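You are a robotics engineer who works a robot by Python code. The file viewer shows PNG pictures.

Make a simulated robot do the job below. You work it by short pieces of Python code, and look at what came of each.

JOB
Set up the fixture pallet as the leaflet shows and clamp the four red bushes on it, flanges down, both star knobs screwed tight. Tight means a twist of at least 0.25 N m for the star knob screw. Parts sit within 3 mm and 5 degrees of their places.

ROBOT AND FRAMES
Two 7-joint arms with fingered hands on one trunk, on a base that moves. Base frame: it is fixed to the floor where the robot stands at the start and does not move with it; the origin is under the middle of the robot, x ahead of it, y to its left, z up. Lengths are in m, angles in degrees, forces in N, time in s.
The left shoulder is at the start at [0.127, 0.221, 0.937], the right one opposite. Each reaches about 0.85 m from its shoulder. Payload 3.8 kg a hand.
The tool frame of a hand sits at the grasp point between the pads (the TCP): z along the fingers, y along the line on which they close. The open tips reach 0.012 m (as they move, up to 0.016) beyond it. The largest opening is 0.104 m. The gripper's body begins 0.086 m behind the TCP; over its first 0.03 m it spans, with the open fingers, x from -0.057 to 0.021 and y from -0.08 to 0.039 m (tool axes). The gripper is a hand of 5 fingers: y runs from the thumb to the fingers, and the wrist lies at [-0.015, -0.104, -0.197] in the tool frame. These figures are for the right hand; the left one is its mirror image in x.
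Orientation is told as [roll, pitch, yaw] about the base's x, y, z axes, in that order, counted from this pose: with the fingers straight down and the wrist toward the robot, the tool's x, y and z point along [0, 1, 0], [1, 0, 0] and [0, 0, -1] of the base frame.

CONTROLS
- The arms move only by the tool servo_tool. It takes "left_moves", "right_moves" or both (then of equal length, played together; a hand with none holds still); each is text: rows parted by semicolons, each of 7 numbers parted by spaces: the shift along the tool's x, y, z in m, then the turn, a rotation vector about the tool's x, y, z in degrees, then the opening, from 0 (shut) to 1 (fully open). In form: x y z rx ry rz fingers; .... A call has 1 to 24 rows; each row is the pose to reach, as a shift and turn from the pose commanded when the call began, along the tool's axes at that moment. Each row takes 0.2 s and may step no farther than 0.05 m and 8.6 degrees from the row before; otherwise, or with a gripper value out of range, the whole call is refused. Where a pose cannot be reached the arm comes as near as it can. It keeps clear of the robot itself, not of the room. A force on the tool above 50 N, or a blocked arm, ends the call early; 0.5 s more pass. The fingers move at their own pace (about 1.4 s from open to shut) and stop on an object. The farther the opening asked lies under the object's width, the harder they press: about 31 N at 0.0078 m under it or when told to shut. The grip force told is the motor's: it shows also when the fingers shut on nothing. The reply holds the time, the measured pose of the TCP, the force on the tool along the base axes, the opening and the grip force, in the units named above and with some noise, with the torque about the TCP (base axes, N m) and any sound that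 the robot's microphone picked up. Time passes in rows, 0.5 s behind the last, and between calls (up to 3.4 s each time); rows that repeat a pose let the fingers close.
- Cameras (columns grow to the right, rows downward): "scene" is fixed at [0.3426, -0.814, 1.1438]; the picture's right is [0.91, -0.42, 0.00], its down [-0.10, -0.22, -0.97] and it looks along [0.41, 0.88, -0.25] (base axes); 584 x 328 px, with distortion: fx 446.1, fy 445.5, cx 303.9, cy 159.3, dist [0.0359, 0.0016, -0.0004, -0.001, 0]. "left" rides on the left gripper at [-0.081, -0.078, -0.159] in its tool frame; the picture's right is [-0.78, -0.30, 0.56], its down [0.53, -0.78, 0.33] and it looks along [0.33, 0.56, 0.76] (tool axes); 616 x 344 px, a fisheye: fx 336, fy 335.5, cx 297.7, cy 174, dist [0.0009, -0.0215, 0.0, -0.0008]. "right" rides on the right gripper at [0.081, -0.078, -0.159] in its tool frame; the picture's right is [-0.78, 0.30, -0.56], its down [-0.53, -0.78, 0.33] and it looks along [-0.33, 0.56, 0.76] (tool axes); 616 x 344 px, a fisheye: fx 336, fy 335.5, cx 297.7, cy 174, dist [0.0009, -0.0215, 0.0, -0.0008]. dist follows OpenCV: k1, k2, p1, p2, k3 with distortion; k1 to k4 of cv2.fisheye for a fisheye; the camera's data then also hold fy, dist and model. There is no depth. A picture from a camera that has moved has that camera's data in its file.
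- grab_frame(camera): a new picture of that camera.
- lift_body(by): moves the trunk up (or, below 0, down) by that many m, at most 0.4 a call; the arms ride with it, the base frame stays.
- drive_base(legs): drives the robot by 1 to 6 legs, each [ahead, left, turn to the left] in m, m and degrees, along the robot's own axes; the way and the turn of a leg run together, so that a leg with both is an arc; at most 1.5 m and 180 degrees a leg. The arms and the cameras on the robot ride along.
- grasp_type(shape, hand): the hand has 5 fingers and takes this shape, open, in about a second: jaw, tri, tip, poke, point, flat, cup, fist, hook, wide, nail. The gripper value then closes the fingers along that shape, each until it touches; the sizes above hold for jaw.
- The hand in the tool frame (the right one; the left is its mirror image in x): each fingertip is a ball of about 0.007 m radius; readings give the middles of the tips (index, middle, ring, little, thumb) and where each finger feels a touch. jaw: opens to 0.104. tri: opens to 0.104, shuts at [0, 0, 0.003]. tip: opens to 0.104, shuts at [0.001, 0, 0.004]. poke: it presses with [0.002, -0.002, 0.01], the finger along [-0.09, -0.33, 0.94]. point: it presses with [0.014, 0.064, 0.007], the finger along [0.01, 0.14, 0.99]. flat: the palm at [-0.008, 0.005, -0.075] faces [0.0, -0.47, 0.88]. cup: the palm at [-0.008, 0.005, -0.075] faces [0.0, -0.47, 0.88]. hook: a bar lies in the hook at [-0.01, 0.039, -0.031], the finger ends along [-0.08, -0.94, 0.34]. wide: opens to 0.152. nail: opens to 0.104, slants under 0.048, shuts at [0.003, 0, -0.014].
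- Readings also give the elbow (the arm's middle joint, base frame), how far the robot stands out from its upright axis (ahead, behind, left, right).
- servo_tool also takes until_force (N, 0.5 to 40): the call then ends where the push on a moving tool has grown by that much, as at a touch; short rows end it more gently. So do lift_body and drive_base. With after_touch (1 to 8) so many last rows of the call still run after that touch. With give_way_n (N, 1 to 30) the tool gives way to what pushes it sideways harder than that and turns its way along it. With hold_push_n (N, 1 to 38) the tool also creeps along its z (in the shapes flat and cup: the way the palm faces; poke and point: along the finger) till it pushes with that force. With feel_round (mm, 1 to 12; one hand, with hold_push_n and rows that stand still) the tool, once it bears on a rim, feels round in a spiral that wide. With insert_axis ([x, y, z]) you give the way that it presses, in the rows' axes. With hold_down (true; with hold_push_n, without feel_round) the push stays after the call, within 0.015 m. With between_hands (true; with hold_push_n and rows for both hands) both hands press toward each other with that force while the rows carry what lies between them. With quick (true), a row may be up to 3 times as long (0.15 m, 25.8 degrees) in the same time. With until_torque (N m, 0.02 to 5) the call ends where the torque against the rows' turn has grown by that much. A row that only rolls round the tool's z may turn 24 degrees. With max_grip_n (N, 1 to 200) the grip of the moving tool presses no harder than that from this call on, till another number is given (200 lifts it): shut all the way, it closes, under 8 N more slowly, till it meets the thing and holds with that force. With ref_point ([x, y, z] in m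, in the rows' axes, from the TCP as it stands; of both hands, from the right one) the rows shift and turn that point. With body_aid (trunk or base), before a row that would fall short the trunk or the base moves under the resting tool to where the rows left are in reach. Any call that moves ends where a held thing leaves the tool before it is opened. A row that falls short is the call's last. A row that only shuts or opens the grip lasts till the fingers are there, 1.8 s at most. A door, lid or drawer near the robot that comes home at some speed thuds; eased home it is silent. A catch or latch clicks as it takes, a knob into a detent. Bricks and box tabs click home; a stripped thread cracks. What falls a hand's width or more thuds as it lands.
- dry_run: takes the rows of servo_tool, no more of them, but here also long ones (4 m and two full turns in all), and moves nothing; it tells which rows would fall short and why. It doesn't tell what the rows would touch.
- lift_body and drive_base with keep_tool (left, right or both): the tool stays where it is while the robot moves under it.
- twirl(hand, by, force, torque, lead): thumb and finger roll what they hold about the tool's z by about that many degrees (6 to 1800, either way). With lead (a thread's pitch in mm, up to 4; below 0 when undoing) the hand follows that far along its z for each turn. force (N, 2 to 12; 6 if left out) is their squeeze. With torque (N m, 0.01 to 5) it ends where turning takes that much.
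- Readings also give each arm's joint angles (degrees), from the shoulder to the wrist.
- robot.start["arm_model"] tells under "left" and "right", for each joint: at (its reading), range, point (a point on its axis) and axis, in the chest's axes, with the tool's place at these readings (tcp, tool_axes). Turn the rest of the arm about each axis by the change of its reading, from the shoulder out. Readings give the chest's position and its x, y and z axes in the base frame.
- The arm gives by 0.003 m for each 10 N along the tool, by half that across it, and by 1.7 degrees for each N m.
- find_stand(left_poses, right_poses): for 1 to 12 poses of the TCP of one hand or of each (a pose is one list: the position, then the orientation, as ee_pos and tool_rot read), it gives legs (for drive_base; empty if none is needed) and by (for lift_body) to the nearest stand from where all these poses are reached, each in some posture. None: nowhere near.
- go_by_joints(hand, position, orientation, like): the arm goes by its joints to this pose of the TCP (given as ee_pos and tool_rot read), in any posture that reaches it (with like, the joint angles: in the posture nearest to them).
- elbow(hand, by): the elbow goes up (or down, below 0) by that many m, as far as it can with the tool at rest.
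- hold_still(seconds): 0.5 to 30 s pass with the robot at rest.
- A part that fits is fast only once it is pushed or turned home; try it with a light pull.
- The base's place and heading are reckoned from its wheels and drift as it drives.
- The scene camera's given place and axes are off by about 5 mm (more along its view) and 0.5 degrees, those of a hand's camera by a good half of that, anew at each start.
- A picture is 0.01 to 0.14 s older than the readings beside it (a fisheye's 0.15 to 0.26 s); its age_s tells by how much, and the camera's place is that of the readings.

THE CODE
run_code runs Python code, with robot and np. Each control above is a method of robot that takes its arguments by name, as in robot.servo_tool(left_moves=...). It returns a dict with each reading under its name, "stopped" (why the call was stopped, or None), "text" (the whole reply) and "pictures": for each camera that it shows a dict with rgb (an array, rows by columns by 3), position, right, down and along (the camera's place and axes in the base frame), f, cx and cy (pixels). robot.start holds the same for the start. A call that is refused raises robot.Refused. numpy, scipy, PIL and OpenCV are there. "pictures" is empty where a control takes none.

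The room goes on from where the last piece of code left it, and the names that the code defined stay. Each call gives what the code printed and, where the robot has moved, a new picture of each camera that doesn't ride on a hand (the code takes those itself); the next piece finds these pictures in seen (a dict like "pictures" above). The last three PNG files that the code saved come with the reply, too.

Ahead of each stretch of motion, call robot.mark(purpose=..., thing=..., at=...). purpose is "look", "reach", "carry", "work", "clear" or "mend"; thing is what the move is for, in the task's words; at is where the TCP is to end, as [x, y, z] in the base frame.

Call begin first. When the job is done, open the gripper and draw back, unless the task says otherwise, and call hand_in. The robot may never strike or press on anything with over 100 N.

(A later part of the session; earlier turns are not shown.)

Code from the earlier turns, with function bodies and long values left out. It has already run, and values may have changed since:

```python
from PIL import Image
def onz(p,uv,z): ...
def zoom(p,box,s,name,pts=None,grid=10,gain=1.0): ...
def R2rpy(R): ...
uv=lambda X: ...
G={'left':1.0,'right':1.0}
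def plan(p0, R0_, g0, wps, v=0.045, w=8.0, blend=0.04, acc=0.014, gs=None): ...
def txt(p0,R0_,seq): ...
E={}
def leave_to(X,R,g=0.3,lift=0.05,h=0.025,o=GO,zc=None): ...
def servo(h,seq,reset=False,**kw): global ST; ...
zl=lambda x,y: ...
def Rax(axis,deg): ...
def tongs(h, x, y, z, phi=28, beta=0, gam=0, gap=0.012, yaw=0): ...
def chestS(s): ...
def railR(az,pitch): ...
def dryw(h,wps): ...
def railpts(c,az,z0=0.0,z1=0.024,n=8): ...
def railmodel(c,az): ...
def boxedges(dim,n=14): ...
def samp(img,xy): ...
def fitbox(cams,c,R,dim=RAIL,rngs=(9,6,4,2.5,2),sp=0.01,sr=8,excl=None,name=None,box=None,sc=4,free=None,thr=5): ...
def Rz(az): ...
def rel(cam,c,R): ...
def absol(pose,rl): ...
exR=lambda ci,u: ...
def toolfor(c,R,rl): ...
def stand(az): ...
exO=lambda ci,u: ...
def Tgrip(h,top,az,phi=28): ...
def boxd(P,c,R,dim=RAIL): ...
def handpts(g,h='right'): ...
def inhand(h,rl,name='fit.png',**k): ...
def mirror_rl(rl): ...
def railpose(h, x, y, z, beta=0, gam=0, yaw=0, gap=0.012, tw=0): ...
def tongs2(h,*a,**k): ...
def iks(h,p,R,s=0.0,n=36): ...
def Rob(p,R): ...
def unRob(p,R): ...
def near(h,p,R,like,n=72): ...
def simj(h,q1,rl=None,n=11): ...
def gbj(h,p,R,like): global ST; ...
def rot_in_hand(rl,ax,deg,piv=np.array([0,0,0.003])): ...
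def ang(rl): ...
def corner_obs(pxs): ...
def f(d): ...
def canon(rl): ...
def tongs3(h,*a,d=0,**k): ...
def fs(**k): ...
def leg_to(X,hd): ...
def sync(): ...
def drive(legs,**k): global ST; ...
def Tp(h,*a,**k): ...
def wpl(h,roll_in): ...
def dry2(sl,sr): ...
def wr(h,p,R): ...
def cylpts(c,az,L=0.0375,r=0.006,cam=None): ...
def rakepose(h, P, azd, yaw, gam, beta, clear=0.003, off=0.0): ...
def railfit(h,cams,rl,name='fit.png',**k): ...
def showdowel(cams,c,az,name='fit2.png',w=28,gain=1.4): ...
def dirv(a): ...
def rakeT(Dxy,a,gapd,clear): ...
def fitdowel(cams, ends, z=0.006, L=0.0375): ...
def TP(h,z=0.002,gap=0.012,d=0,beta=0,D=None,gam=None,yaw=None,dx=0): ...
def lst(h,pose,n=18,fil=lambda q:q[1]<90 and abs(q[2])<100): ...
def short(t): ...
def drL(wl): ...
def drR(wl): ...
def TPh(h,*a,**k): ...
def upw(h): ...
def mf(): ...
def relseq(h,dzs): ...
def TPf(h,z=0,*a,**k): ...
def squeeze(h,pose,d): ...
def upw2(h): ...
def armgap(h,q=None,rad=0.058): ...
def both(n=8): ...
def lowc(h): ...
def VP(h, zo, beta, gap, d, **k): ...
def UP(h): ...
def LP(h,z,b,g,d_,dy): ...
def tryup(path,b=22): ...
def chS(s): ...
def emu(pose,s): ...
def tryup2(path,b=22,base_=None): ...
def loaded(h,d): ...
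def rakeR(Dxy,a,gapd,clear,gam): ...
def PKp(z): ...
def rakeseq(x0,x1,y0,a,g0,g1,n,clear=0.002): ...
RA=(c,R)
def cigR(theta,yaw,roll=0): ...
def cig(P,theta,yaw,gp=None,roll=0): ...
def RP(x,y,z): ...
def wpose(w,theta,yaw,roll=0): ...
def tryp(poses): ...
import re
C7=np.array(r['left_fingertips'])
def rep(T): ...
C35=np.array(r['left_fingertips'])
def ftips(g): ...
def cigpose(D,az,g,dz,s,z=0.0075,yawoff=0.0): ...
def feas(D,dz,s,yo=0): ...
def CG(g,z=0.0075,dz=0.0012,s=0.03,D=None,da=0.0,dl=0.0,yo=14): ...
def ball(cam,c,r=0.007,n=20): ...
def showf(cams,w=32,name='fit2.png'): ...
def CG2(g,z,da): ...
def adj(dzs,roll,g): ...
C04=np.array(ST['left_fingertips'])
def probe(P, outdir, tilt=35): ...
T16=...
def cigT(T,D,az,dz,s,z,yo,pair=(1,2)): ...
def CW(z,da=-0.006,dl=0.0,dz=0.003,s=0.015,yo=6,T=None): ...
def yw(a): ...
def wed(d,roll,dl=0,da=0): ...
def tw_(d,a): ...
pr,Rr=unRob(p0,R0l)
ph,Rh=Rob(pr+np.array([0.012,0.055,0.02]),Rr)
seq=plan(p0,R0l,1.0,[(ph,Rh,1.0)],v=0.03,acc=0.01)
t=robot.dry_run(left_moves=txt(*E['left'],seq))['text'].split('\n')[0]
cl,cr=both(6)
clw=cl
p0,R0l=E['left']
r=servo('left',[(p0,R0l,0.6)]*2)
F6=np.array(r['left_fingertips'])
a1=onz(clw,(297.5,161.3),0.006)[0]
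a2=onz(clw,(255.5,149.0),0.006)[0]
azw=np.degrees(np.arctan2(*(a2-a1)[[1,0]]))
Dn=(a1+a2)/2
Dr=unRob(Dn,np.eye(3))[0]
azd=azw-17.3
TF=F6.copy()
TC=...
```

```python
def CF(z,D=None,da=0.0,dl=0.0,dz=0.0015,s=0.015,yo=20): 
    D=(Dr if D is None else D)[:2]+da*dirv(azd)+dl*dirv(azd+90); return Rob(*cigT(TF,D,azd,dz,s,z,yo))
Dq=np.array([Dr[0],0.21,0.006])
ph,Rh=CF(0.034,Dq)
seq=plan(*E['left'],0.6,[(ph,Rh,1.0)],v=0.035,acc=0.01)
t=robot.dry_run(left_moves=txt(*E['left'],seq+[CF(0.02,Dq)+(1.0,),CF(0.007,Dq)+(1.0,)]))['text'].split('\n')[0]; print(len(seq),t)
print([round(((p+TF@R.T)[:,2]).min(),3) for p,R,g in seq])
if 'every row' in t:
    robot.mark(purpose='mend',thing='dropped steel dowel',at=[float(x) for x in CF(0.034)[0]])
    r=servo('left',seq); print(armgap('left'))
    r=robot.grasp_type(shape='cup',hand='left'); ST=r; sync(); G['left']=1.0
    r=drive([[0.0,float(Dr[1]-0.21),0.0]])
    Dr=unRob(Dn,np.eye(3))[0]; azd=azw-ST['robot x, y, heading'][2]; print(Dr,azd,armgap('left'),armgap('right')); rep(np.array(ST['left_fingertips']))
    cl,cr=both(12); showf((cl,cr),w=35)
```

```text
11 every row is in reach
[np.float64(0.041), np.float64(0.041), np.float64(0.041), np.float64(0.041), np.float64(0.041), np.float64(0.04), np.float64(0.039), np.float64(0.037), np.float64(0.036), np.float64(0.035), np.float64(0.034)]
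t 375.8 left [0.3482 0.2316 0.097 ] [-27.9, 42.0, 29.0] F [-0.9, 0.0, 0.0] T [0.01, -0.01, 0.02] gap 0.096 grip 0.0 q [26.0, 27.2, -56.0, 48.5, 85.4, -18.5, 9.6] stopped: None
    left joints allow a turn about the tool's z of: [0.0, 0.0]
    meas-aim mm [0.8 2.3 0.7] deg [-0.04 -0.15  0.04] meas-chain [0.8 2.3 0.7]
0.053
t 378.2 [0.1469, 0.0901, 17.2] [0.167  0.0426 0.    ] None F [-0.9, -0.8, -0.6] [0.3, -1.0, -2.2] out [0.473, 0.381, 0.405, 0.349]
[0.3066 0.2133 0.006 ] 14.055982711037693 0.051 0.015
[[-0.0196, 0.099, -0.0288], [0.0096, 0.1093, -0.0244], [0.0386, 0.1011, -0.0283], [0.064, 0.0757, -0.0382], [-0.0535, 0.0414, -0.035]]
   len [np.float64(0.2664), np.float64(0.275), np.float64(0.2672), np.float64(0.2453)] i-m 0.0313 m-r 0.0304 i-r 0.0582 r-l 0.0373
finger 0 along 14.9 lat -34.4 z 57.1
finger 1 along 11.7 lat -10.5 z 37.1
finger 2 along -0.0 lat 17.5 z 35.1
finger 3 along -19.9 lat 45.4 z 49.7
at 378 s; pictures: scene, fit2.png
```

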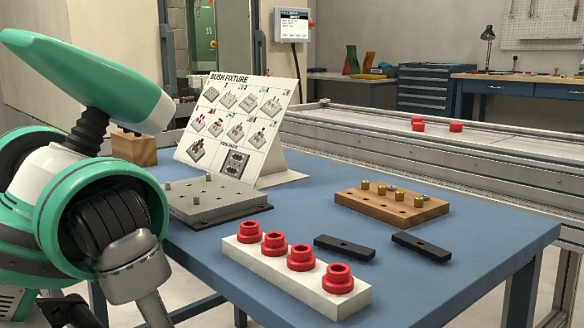

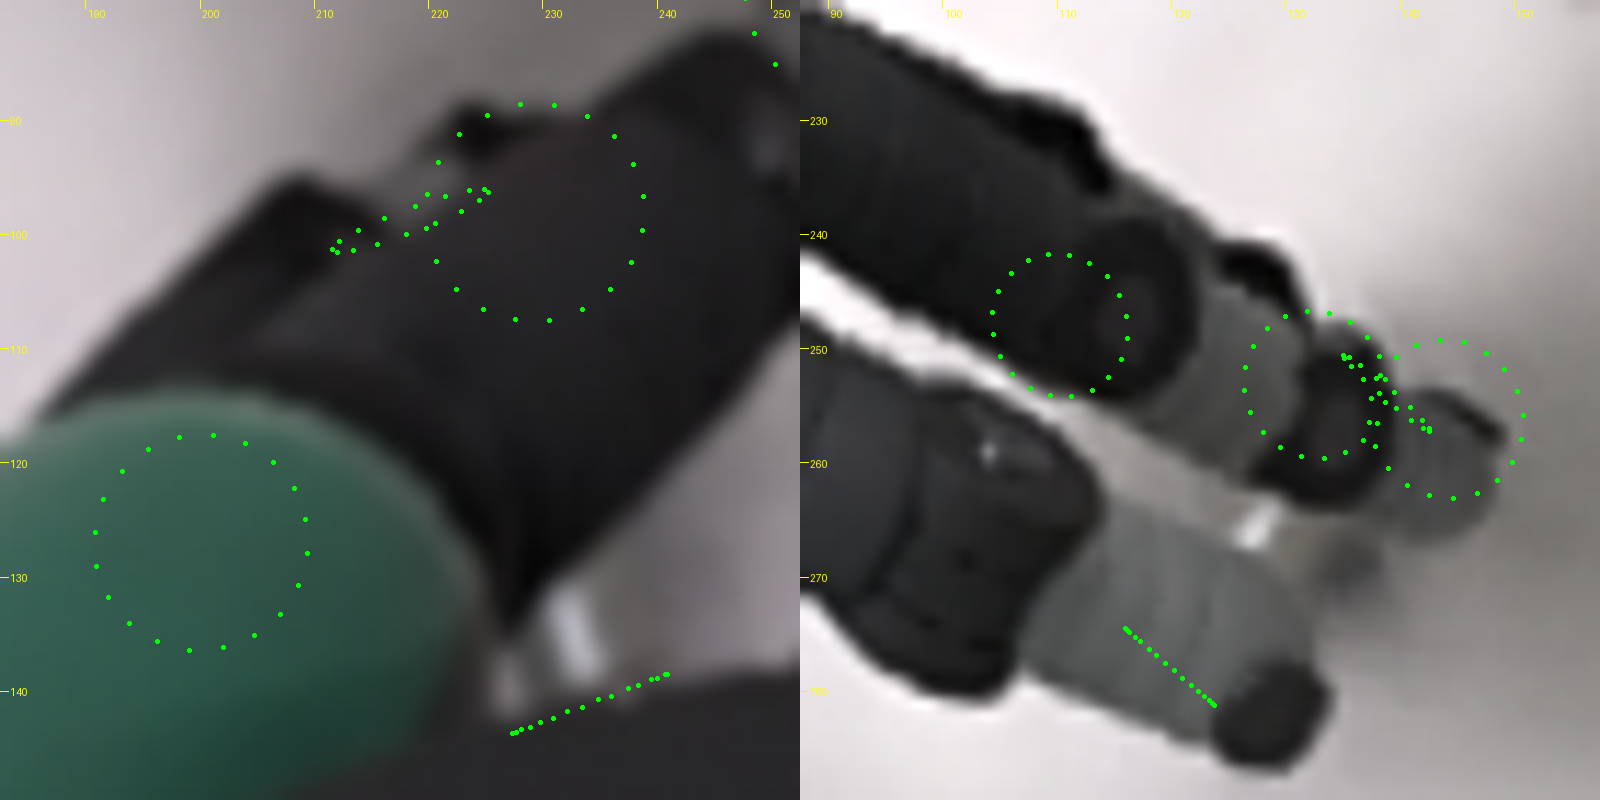

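```python
latw=np.r_[dirv(azw+90),0]; axw=np.r_[dirv(azw),0]
Dn=Dn-0.001*latw; Dr=unRob(Dn,np.eye(3))[0]
p0,R0l=E['left']; sh=-0.0038*latw-0.004*axw
seq=[(p0+sh*f-np.array([0,0,d]),R0l,1.0) for f,d in ((0.4,0.004),(0.9,0.009),(1,0.014),(1,0.018),(1,0.021),(1,0.023),(1,0.0245),(1,0.0255),(1,0.0263),(1,0.027),(1,0.0277),(1,0.0284),(1,0.029))]
t=robot.dry_run(left_moves=txt(*E['left'],seq))['text'].split('\n')[0]; print(t,wr('left',*unRob(*seq[-1][:2])))
if 'every row' in t:
    robot.mark(purpose='mend',thing='dropped steel dowel',at=[float(x) for x in seq[-1][0]])
    r=servo('left',seq,until_force=2.5)
    rep(np.array(r['left_fingertips'])); print(r.get('left_touch'),armgap('left'))
    cl,cr=both(12); showf((cl,cr),w=35)
```

```text
every row is in reach (array([0.2428, 0.2733, 0.2628]), np.float64(0.6150144674643768))
t 381.4 left [0.3191 0.3137 0.0683] [-27.9, 42.0, 28.9] F [-0.1, 0.1, 0.7] T [0.11, -0.02, 0.05] gap 0.0578 grip 0.0 q [29.5, 14.5, -44.3, 26.1, 99.3, -22.3, -20.0] stopped: None
    left_touch: [-, -, [0.0432, 0.1078, -0.0273], -, -]
    left joints allow a turn about the tool's z of: [0.0, 0.0]
    meas-aim mm [-0.1 -0.4 -0.2] deg [ 0.    0.03 -0.05] meas-chain [-0.1 -0.4 -0.2]
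[[-0.0196, 0.099, -0.0288], [0.0096, 0.1093, -0.0244], [0.0386, 0.1011, -0.0283], [0.064, 0.0757, -0.0382], [-0.0535, 0.0414, -0.035]]
   len [np.float64(0.2664), np.float64(0.275), np.float64(0.2672), np.float64(0.2453)] i-m 0.0313 m-r 0.0304 i-r 0.0582 r-l 0.0373
[None, None, [0.0432, 0.1078, -0.0273], None, None] 0.046
finger 0 along 9.7 lat -36.9 z 29.0
finger 1 along 6.7 lat -13.1 z 9.0
finger 2 along -5.0 lat 14.9 z 6.9
finger 3 along -24.9 lat 42.9 z 21.5
at 381 s; pictures: scene, fit2.png
```

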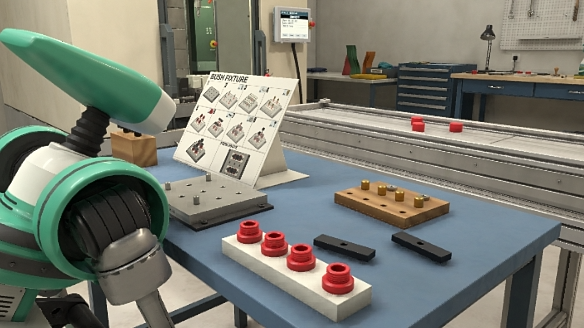

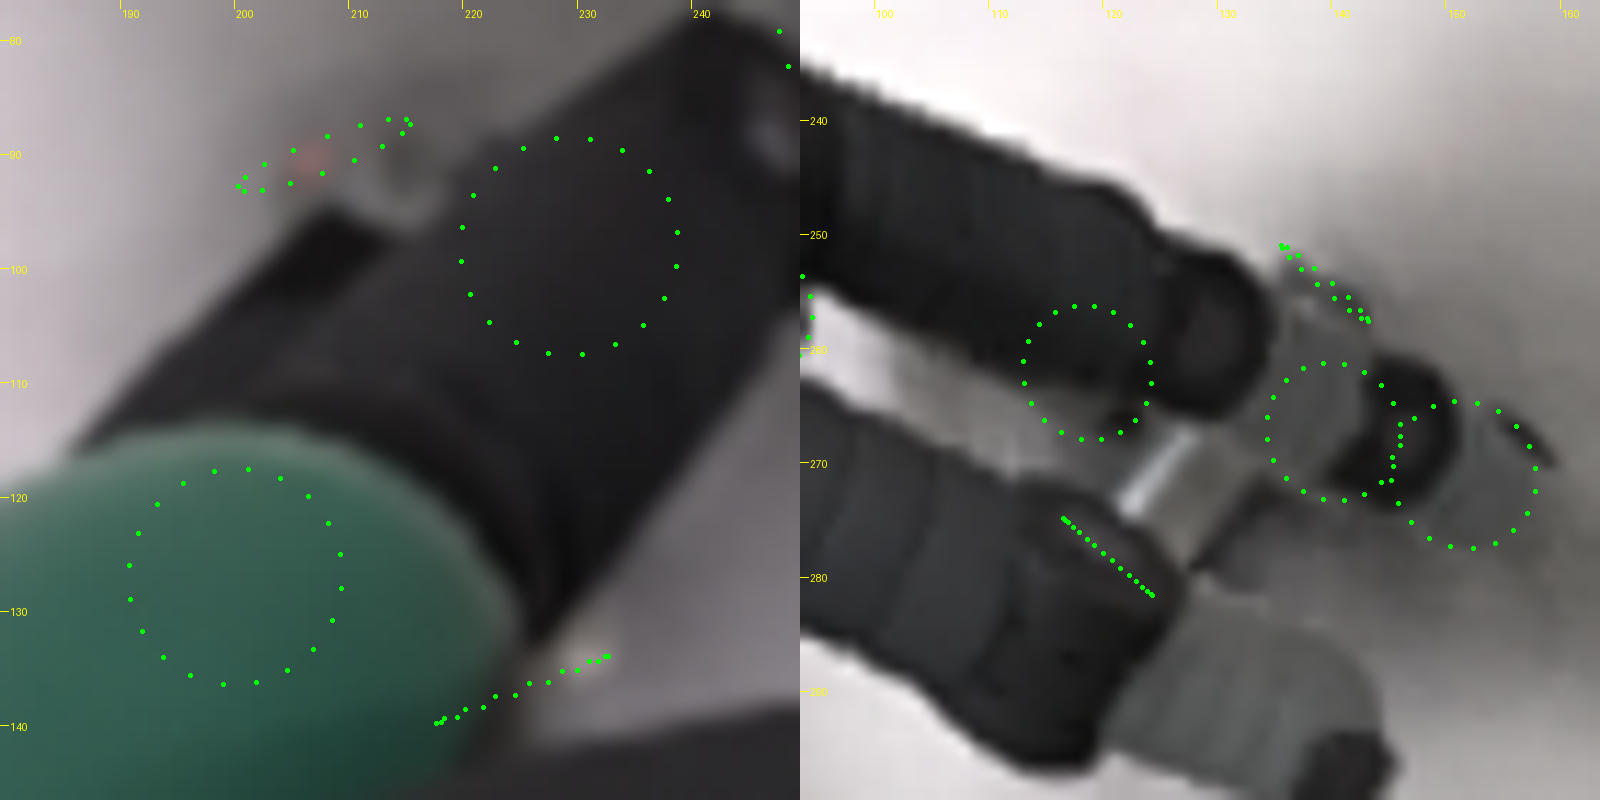

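```python
robot.mark(purpose='mend',thing='dropped steel dowel (draw two fingers together)',at=[float(x) for x in E['left'][0]])
r=robot.grasp_type(shape='flat',hand='left'); ST=r; G['left']=1.0
print(r['left_force'],r.get('left_touch'),r['left_finger_gap'],r['stopped']); rep(np.array(r['left_fingertips']))
cl,cr=both(12); showf((cl,cr),w=35)
r=robot.grab_frame(camera='left'); print([k for k in r.keys()])
```

```text
[0.1, -0.1, 1.5] [None, [0.0156, 0.1107, -0.0221], [0.0281, 0.0988, -0.022], None, None] 0.0003 None
[[-0.0121, 0.0964, -0.0252], [0.01, 0.1064, -0.0208], [0.0343, 0.0987, -0.0239], [0.0569, 0.0768, -0.0387], [-0.0422, 0.0551, -0.0456]]
   len [np.float64(0.2659), np.float64(0.275), np.float64(0.2678), np.float64(0.2445)] i-m 0.0247 m-r 0.0257 i-r 0.0465 r-l 0.0348
finger 0 along 4.3 lat -31.3 z 25.6
finger 1 along 3.0 lat -13.8 z 8.4
finger 2 along -7.6 lat 9.6 z 7.1
finger 3 along -21.2 lat 37.0 z 23.6
['stopped', 'text', 'taken', 'pictures']
at 382 s; pictures: scene, fit2.png
```

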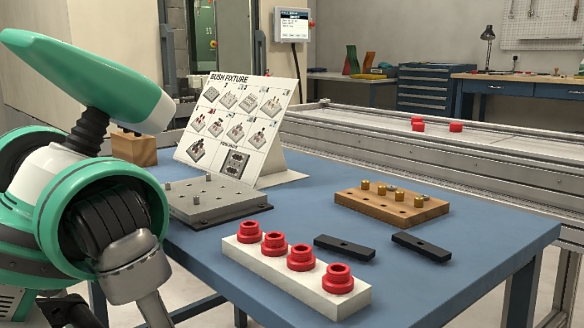

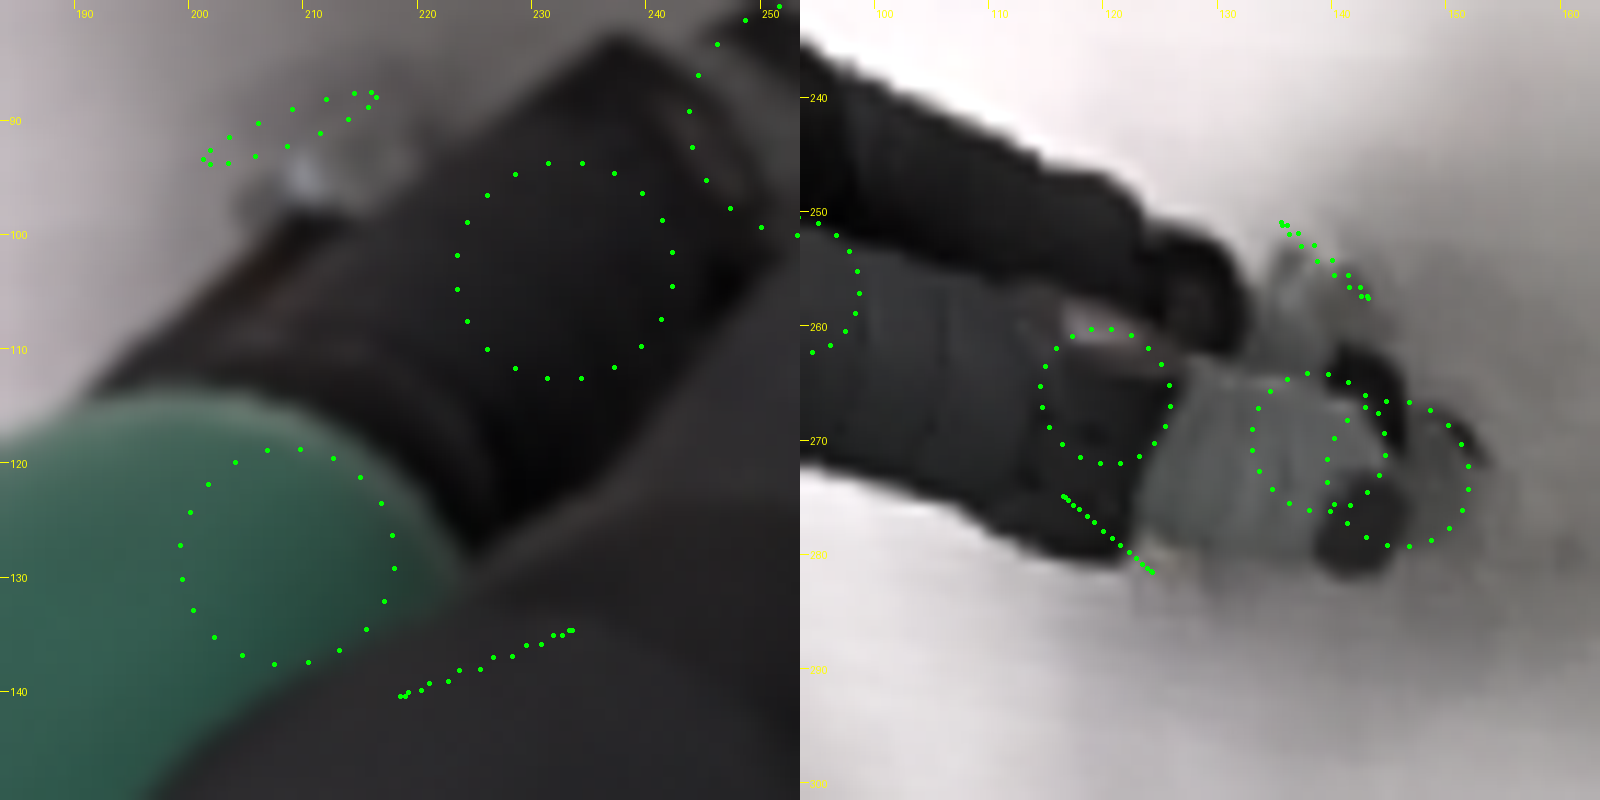

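```python
p0,R0l=E['left']
s3=[(p0+np.array([0,0,d]),R0l,1.0) for d in (0.001,0.0025,0.005,0.008,0.012,0.016,0.020,0.023,0.025,0.025,0.025)]
robot.mark(purpose='mend',thing='dropped steel dowel (lift between two fingers)',at=[float(x) for x in s3[-1][0]])
r=servo('left',s3)
rep(np.array(r['left_fingertips'])); print(r.get('left_touch'),armgap('left'))
cl,cr=both(6); showf((cl,cr),w=45)
```

```text
t 384.8 left [0.3192 0.3137 0.0925] [-27.9, 42.0, 29.0] F [0.0, 0.4, -1.0] T [-0.04, 0.01, -0.02] gap 0.0003 grip 0.0 q [25.8, 25.4, -54.8, 46.3, 86.0, -18.5, 7.1] stopped: None
    left_mean force: [-0.29, -0.14, 0.14]
    left joints allow a turn about the tool's z of: [0.0, 0.0]
    meas-aim mm [ 0.7 -0.5 -1.5] deg [-0.21  0.19 -0.  ] meas-chain [-0.1 -0.5 -1. ]
[[-0.0121, 0.0964, -0.0252], [0.0116, 0.1055, -0.0191], [0.0327, 0.0978, -0.0241], [0.0554, 0.0752, -0.0354], [-0.0414, 0.0556, -0.0473]]
   len [np.float64(0.2659), np.float64(0.2754), np.float64(0.2669), np.float64(0.2452)] i-m 0.0261 m-r 0.0230 i-r 0.0448 r-l 0.0340
None 0.051
finger 0 along 3.5 lat -32.9 z 49.3
finger 1 along -0.0 lat -14.6 z 31.0
finger 2 along -8.5 lat 6.7 z 32.1
finger 3 along -24.7 lat 32.7 z 46.7
at 385 s; pictures: scene, fit2.png
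```

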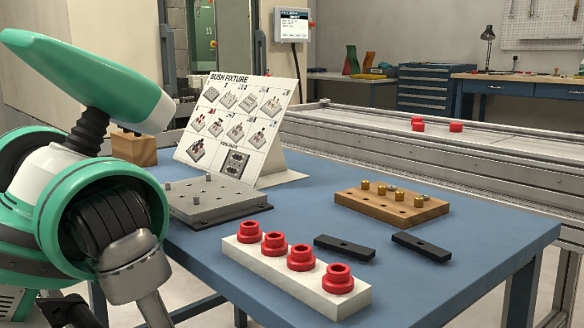

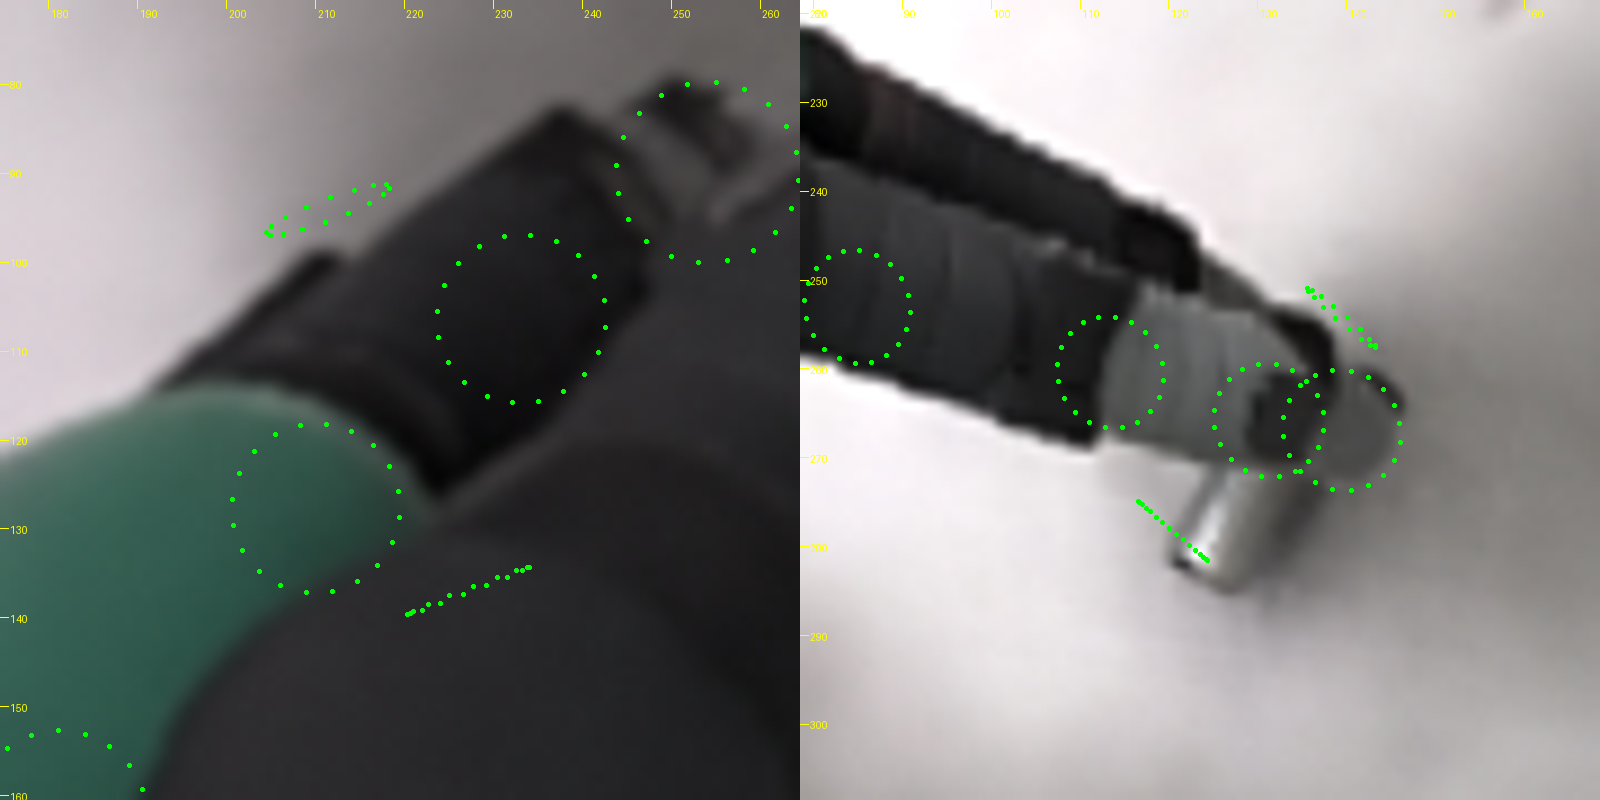

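```python
cl,cr=both(12)
Image.fromarray(np.hstack([cl['rgb'],cr['rgb']]).astype(np.uint8)).resize((1848,516)).save('both.png')
zoom(cr,(105,245,155,295),18,'z.png',gain=1.3)
a1=onz(cr,(124.3,283.0),0.006)[0]; a2=onz(cr,(129.5,272.5),0.006)[0]
print(unRob(a1,np.eye(3))[0],np.degrees(np.arctan2(*(a2-a1)[[1,0]]))-17.2)
print(ST['right_touch'],ST['right_finger_gap'],ST['robot x, y, heading'])
```

```text
[0.2891 0.2004 0.006 ] 26.510025352381557
[[0.01, 0.0126, 0.0039], [-0.0108, 0.0092, 0.0042], None, None, [-0.0002, -0.0163, 0.0029]] 0.0128 [0.1471, 0.0897, 17.2]
at 385 s; pictures: both.png, z.png
```

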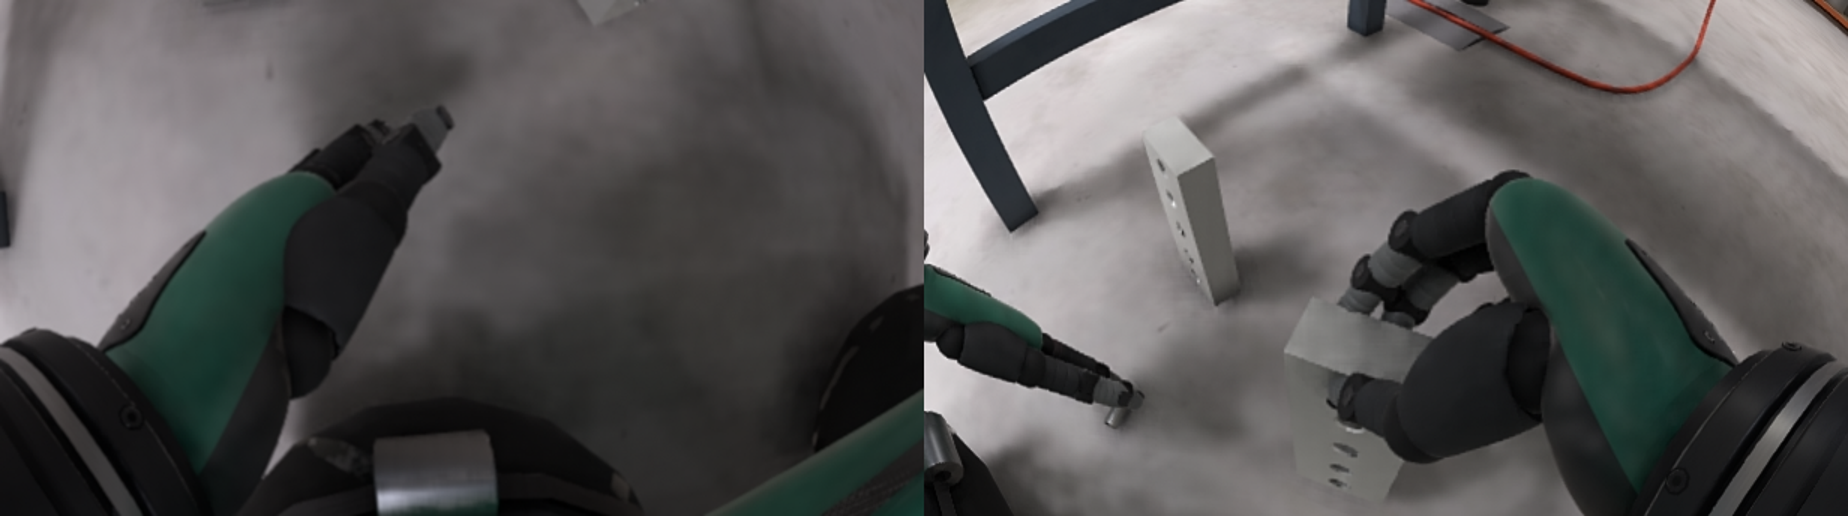

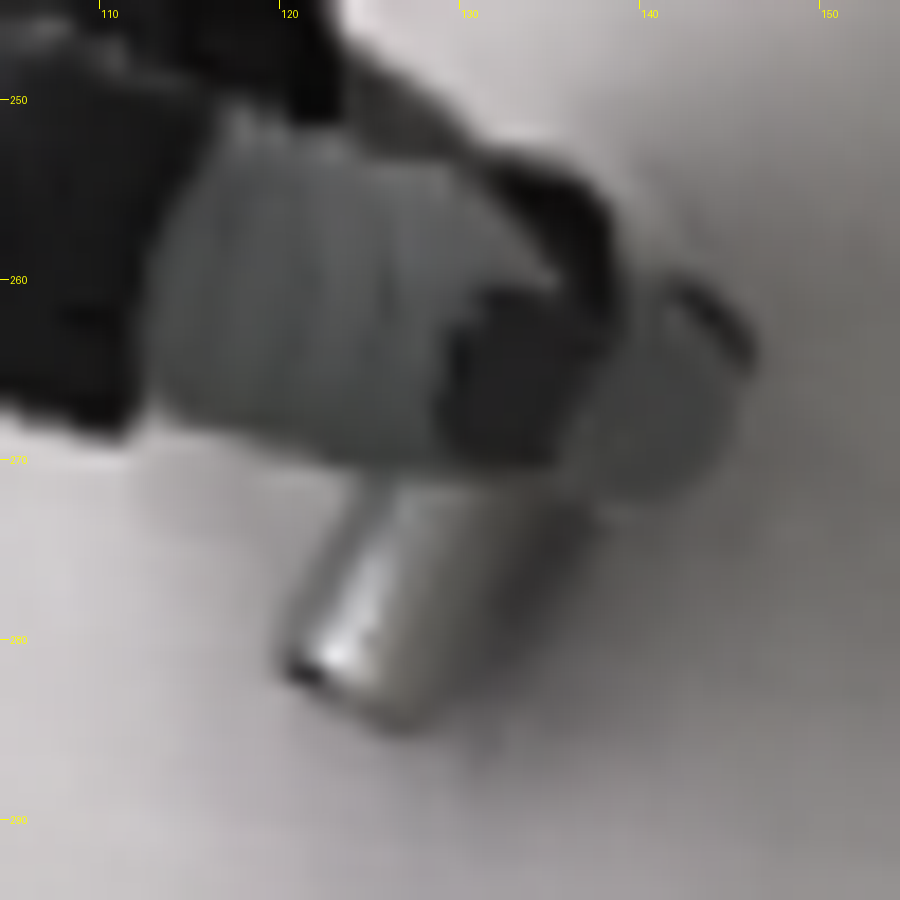

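```python
azw=np.degrees(np.arctan2(*(a2-a1)[[1,0]])); Dn=a1+0.0187*np.r_[dirv(azw),0]; Dr=unRob(Dn,np.eye(3))[0]; azd=azw-17.2; print(Dr,azd)
TF=np.array([[-0.0118,0.0965,-0.0254],[0.0112,0.1057,-0.0190],[0.0329,0.0979,-0.0244],[0.055,0.0752,-0.0358],[-0.0411,0.056,-0.047]])
for dz in (0.0,0.0005,0.001):
    for s in (0.0,0.015,0.03):
        p,R=CF(0.0072,dz=dz,s=s,yo=5); pr,Rr=unRob(p,R); w,rc=wr('left',pr,Rr)
        t=robot.dry_run(left_moves=txt(*E['left'],[CF(0.025,dz=dz,s=s,yo=5)+(1.0,),CF(0.0062,dz=dz,s=s,yo=5)+(1.0,)]))['text'].split('\n')[0][:90]
        print(dz,s,w.round(3),round(rc,4),np.round(R2rpy(Rr)),t)
```

```text
[0.3059 0.2087 0.006 ] 26.510025352381557
0.0 0.0 [0.253 0.295 0.258] 0.623 [-33.  43.   5.] left hand would fall short: row 2 (row 2: the arm is stretched; short by 0.004 m and 0.0 d
0.0 0.015 [0.24  0.287 0.258] 0.6207 [-31.  40.   6.] every row is in reach
0.0 0.03 [0.227 0.28  0.257] 0.6196 [-29.  37.   7.] every row is in reach
0.0005 0.0 [0.256 0.291 0.261] 0.6206 [-32.  44.   6.] every row is in reach
0.0005 0.015 [0.243 0.283 0.26 ] 0.6183 [-30.  41.   7.] every row is in reach
0.0005 0.03 [0.23  0.275 0.259] 0.6172 [-28.  38.   8.] every row is in reach
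0.001 0.0 [0.258 0.286 0.263] 0.6184 [-30.  45.   7.] every row is in reach
0.001 0.015 [0.246 0.278 0.263] 0.6161 [-28.  41.   8.] every row is in reach
0.001 0.03 [0.233 0.271 0.261] 0.615 [-27.  38.   9.] every row is in reach
at 385 s; pictures: scene
```

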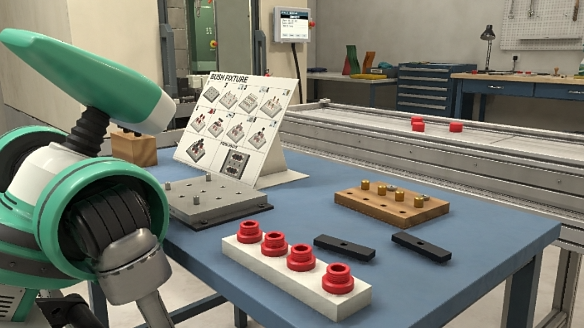

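```python
kw=dict(dz=0.0005,s=0.025,yo=5,dl=-0.0006)
p1,R1=CF(0.024,**kw)
seq=plan(*E['left'],1.0,[(p1,R1,1.0)],v=0.006,acc=0.003)+[CF(z,**kw)+(1.0,) for z in (0.019,0.015,0.0125,0.0105,0.009,0.008,0.007,0.006,0.005)]
t=robot.dry_run(left_moves=txt(*E['left'],seq))['text'].split('\n')[0]; print(len(seq),t,wr('left',*unRob(*seq[-1][:2])))
if 'every row' in t:
    robot.mark(purpose='mend',thing='dropped steel dowel (wedge it between two fingers)',at=[float(x) for x in seq[-1][0]])
    r=servo('left',seq,until_force=9)
    rep(np.array(r['left_fingertips'])); print(r.get('left_touch'),armgap('left'))
    cl,cr=both(12); showf((cl,cr),w=35)
```

```text
13 every row is in reach (array([0.2345, 0.2771, 0.2573]), np.float64(0.61959098882429))
t 388.1 left [0.314  0.3189 0.0633] [-28.0, 38.3, 25.5] F [-1.2, -1.4, 3.9] T [0.25, -0.17, 0.05] gap 0.0003 grip 0.1 q [29.5, 11.9, -37.6, 21.3, 103.7, -22.4, -35.9] stopped: stopped in row 13 (left hand): the force on the tool changed by as much as was asked; the commanded pose now lies on the row's line, as far along as the tool got
    left_touch: [-, [0.0156, 0.1039, -0.0176], [0.0341, 0.1033, -0.0219], -, -]
    left joints allow a turn about the tool's z of: [0.0, 0.0]
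    stopped in row 13 (left hand): the force on the tool changed by as much as was asked; the commanded pose now lies on the row's line, as far along as the tool got
    meas-aim mm [0.4 2.3 0.8] deg [ 0.64 -0.3   0.38] meas-chain None
[[-0.0121, 0.0964, -0.0252], [0.0098, 0.1048, -0.0169], [0.0333, 0.0972, -0.0233], [0.0554, 0.0752, -0.0354], [-0.0414, 0.0556, -0.0473]]
   len [np.float64(0.2659), np.float64(0.2763), np.float64(0.267), np.float64(0.2452)] i-m 0.0249 m-r 0.0255 i-r 0.0454 r-l 0.0334
[None, [0.0156, 0.1039, -0.0176], [0.0341, 0.1033, -0.0219], None, None] 0.046
finger 0 along 0.2 lat -28.5 z 26.1
finger 1 along 0.9 lat -12.5 z 7.1
finger 2 along -0.5 lat 13.0 z 7.6
finger 3 along -9.0 lat 42.2 z 21.4
at 388 s; pictures: scene, fit2.png
```

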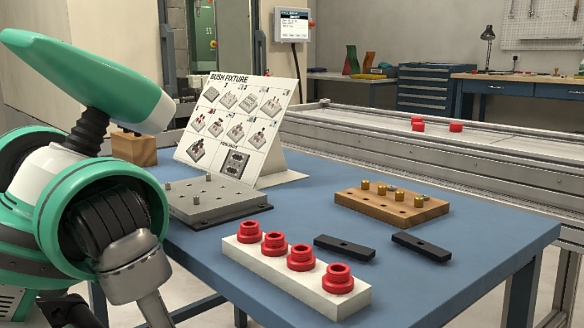

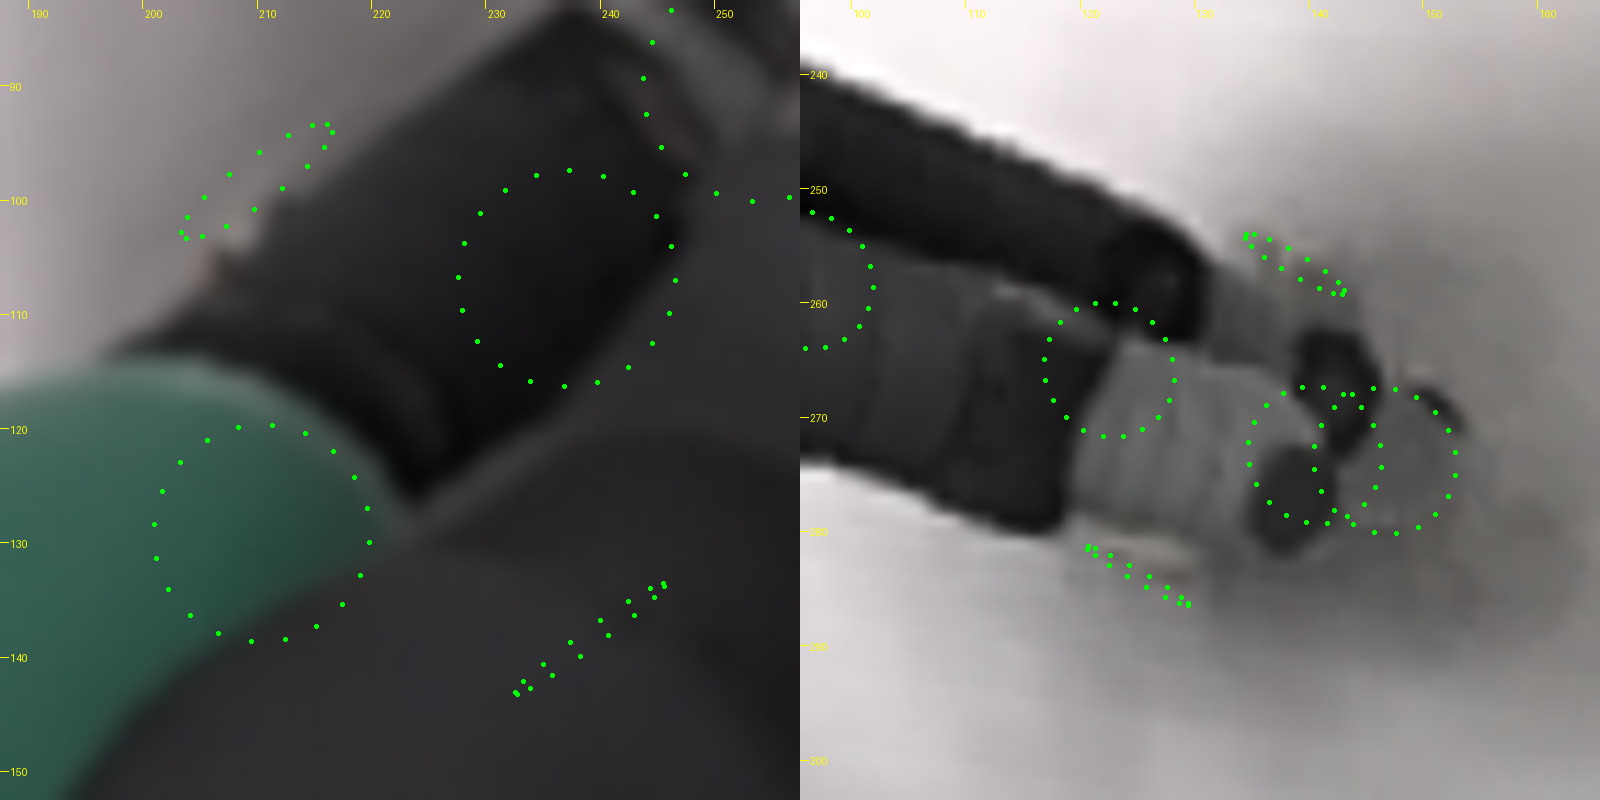

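```python
p0,R0l=E['left']
s3=[(p0+np.array([0,0,d]),R0l,1.0) for d in (0.001,0.002,0.0035,0.005,0.006)]
robot.mark(purpose='mend',thing='dropped steel dowel (lift between two fingers)',at=[float(x) for x in s3[-1][0]])
r=servo('left',s3)
rep(np.array(r['left_fingertips'])); print(r.get('left_touch'),armgap('left'))
cl,cr=both(8); showf((cl,cr),w=35)
```

```text
t 389.6 left [0.3122 0.3177 0.0708] [-28.6, 38.8, 24.6] F [-0.1, -0.1, -0.2] T [0.02, -0.01, 0.01] gap 0.0003 grip 0.0 q [27.2, 15.8, -42.4, 29.5, 99.4, -21.6, -25.7] stopped: None
    left joints allow a turn about the tool's z of: [0.0, 0.0]
    meas-aim mm [-1.8 -0.1  1.1] deg [-0.7   0.37 -0.62] meas-chain [-1.8 -0.1  1.1]
[[-0.0121, 0.0964, -0.0252], [0.0115, 0.1057, -0.0204], [0.0314, 0.098, -0.0244], [0.0554, 0.0752, -0.0354], [-0.0414, 0.0556, -0.0473]]
   len [np.float64(0.2659), np.float64(0.2747), np.float64(0.2668), np.float64(0.2452)] i-m 0.0258 m-r 0.0217 i-r 0.0435 r-l 0.0349
None 0.049
finger 0 along -1.7 lat -29.5 z 33.4
finger 1 along 2.0 lat -11.3 z 15.5
finger 2 along -0.9 lat 10.2 z 15.7
finger 3 along -10.2 lat 41.3 z 28.5
at 390 s; pictures: scene, fit2.png
```

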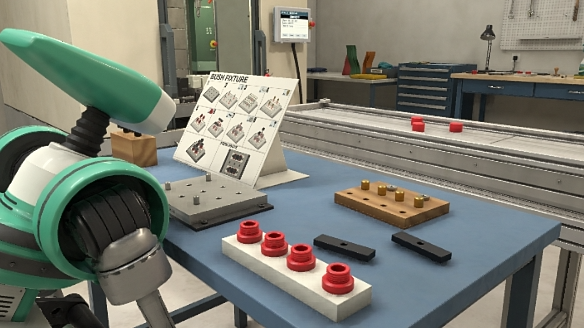

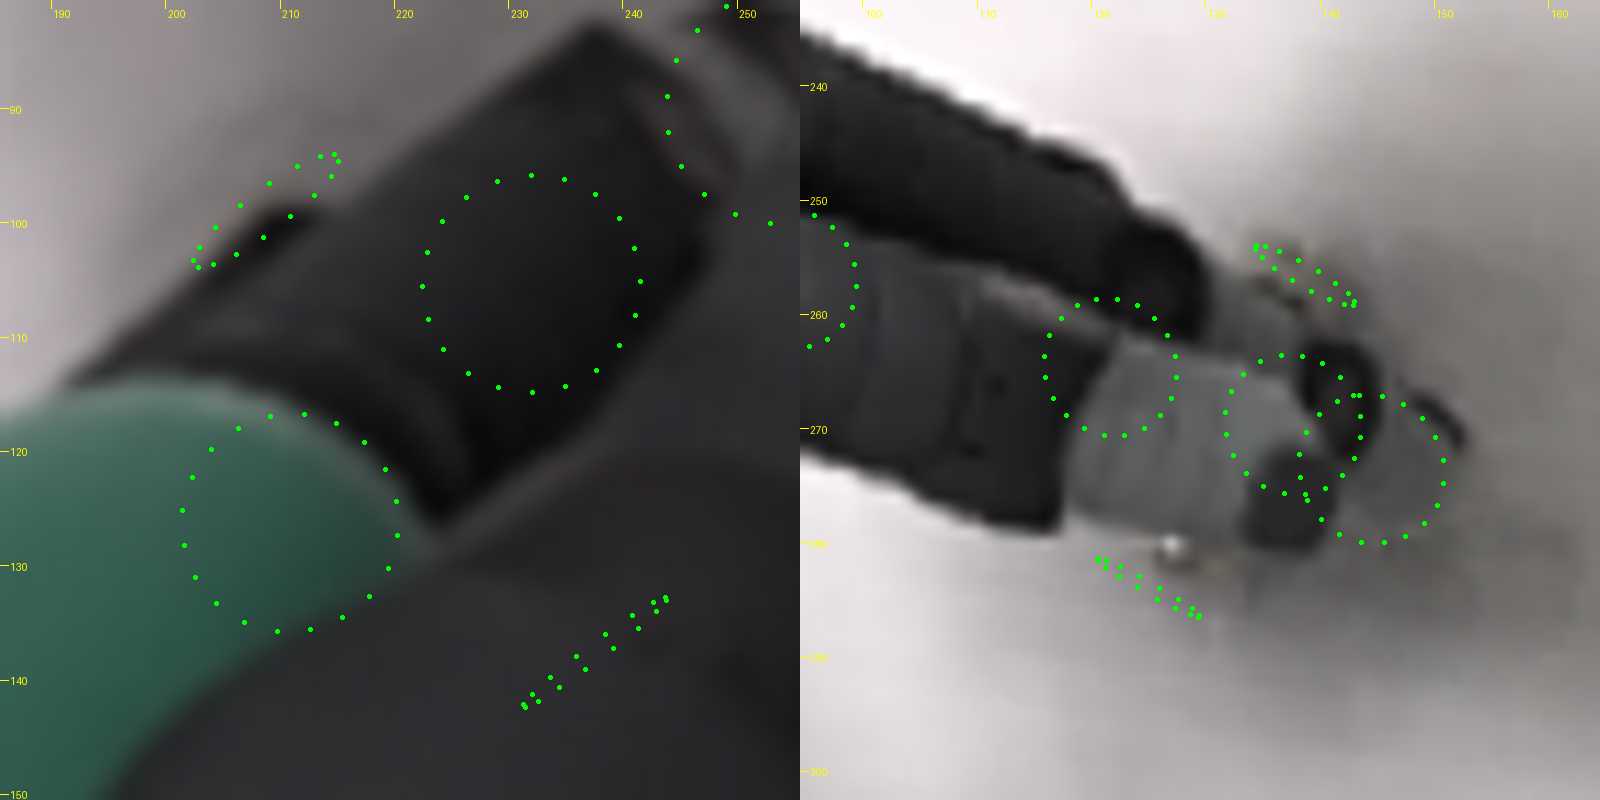

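```python
CUP={1.0:TC,0.7:C7,0.35:C35,0.16:T16,0.04:C04}
def cupT(g):
    gs_=sorted(CUP); return np.array([[np.interp(g,gs_,[CUP[k][i,j] for k in gs_]) for j in range(3)] for i in range(5)])
for g in (1,0.7,0.5,0.35,0.25,0.16,0.04): T=cupT(g); print(g,round(np.linalg.norm(T[0]-T[2]),4),((T[0]+T[2])/2).round(4))
MID=TC[1].copy()
def endpose(D,az,zt=0.009,g=0.33,zm=0.0072,sgn=-1):
    # index and ring tips (at closure g) on the dowel's axis line at height zt, open middle tip on the floor
    T=cupT(g); a,c=T[0],T[2]; e1=(c-a)/np.linalg.norm(c-a); m=(a+c)/2; v=MID-m; v=v-(v@e1)*e1; L=np.linalg.norm(v); e2=v/L
    f1=np.r_[dirv(az if sgn<0 else az+180),0]; fw=np.cross(f1,[0,0,1.]); f2=fw*np.sqrt(1-((zm-zt)/L)**2)+np.array([0,0,(zm-zt)/L])
    R=np.c_[f1,f2,np.cross(f1,f2)]@np.c_[e1,e2,np.cross(e1,e2)].T
    return np.array([D[0],D[1],zt])-R@m,R
p,R=endpose(Dr,azd); print(np.round(R2rpy(R),1),wr('left',p,R))
for g in (1,0.7,0.5,0.35,0.25,0.16,0.04): print(g,((p+cupT(g)@R.T)[:,2]*1000).round(1))
SH=np.array([0.154,0.221]); print('shoulder u',uv(RP(0.154,0.221,0))[0],'dowel uv',uv(Dn))
for th in (0,15,30,45):
    for lat in (-0.05,-0.03,-0.01,0.01,0.03):
        D=SH+0.152*dirv(th)+lat*dirv(th+90); p,R=endpose(D,azd+th); w,rc=wr('left',p,R)
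        ps=[Rob(p+np.array([0.03,0.03,0.05]),R)+(1.0,),Rob(p+np.array([0,0,0.02]),R)+(1.0,),Rob(p-np.array([0,0,0.001]),R)+(1.0,)]
        t=robot.dry_run(left_moves=txt(*E['left'],ps))['text'].split('\n')[0]
        m=re.search(r'row ([\d, ]+) \(row \d+: ([^;]*); short by ([\d.]+)',t)
        print(th,lat,D.round(3),w.round(3),round(rc,4),'cam',(p+R@np.array([-0.081,-0.078,-0.159])).round(3),'ok' if 'every row' in t else m.groups())
```

```text
1 0.0582 [ 0.0096  0.1003 -0.0286]
0.7 0.0558 [ 0.009   0.0922 -0.019 ]
0.5 0.0534 [ 0.0089  0.0844 -0.0125]
0.35 0.0517 [ 0.0089  0.0786 -0.0077]
0.25 0.0501 [ 0.0093  0.0722 -0.0044]
0.16 0.0486 [ 0.0096  0.0664 -0.0015]
0.04 0.0469 [0.0091 0.0582 0.0005]
[  3.9  29.5 -61.2] (array([0.2686, 0.2621, 0.264 ]), np.float64(0.6171450629675054))
1 [15.5  7.2 17.3 41.2 47.2]
0.7 [11.8  4.  12.3 36.5 48.2]
0.5 [10.2  2.3 10.3 35.5 48.2]
0.35 [ 9.   1.1  8.9 34.7 48.2]
0.25 [ 9.   1.2  9.5 34.7 47.8]
0.16 [ 8.9  1.3 10.1 34.6 47.4]
0.04 [11.4  3.3 12.3 36.1 48.2]
shoulder u 0.32104645915714775 dowel uv [0.4729 0.2509 0.006 ]
0 -0.05 [0.306 0.171] [0.269 0.224 0.264] 0.6158 cam [0.188 0.179 0.212] ok
0 -0.03 [0.306 0.191] [0.269 0.244 0.264] 0.6162 cam [0.188 0.199 0.212] ok
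0 -0.01 [0.306 0.211] [0.269 0.264 0.264] 0.6173 cam [0.188 0.219 0.212] ok
0 0.01 [0.306 0.231] [0.269 0.284 0.264] 0.6191 cam [0.188 0.239 0.212] ('3', 'the arm is stretched', '0.008')
0 0.03 [0.306 0.251] [0.269 0.304 0.264] 0.6215 cam [0.188 0.259 0.212] ('3', 'the arm is stretched', '0.008')
15 -0.05 [0.314 0.212] [0.264 0.254 0.264] 0.6158 cam [0.197 0.189 0.212] ok
15 -0.03 [0.309 0.231] [0.259 0.273 0.264] 0.6163 cam [0.192 0.208 0.212] ok
15 -0.01 [0.303 0.251] [0.254 0.293 0.264] 0.6174 cam [0.187 0.227 0.212] ok
15 0.01 [0.298 0.27 ] [0.248 0.312 0.264] 0.6192 cam [0.182 0.247 0.212] ('3', 'the arm is stretched', '0.008')
15 0.03 [0.293 0.289] [0.243 0.331 0.264] 0.6216 cam [0.177 0.266 0.212] ('3', 'the arm is stretched', '0.016')
30 -0.05 [0.311 0.254] [0.252 0.281 0.264] 0.6159 cam [0.204 0.201 0.212] ok
30 -0.03 [0.301 0.271] [0.242 0.299 0.264] 0.6164 cam [0.194 0.218 0.212] ok
30 -0.01 [0.291 0.288] [0.232 0.316 0.264] 0.6175 cam [0.184 0.236 0.212] ok
30 0.01 [0.281 0.306] [0.222 0.333 0.264] 0.6193 cam [0.174 0.253 0.212] ('3', 'the arm is stretched', '0.007')
30 0.03 [0.271 0.323] [0.212 0.351 0.264] 0.6217 cam [0.164 0.27  0.212] ('3', 'the arm is stretched', '0.008')
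45 -0.05 [0.297 0.293] [0.233 0.305 0.264] 0.616 cam [0.208 0.215 0.212] ok
45 -0.03 [0.283 0.307] [0.219 0.319 0.264] 0.6164 cam [0.194 0.229 0.212] ok
45 -0.01 [0.269 0.321] [0.204 0.333 0.264] 0.6176 cam [0.18  0.243 0.212] ok
45 0.01 [0.254 0.336] [0.19  0.347 0.264] 0.6194 cam [0.165 0.257 0.212] ('3', 'the arm is stretched', '0.005')
45 0.03 [0.24 0.35] [0.176 0.361 0.264] 0.6218 cam [0.151 0.271 0.212] ('3', 'the arm is stretched', '0.007')
at 390 s; pictures: scene
```

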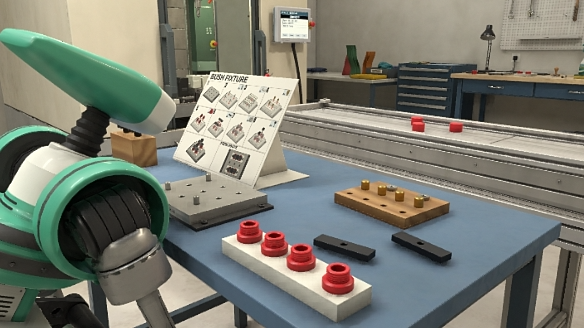

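```python
cl,cr=both(8)
Image.fromarray(cl['rgb'].astype(np.uint8)).resize((1232,688)).save('l.png')
zoom(cr,(0,250,70,344),10,'z.png',gain=1.5)
zoom(clw,(440,0,616,344),3,'r.png',gain=1.6)
print(unRob(cl['position'],np.eye(3))[0])
```

```text
[0.2739 0.1803 0.2602]
at 390 s; pictures: l.png, z.png, r.png
```

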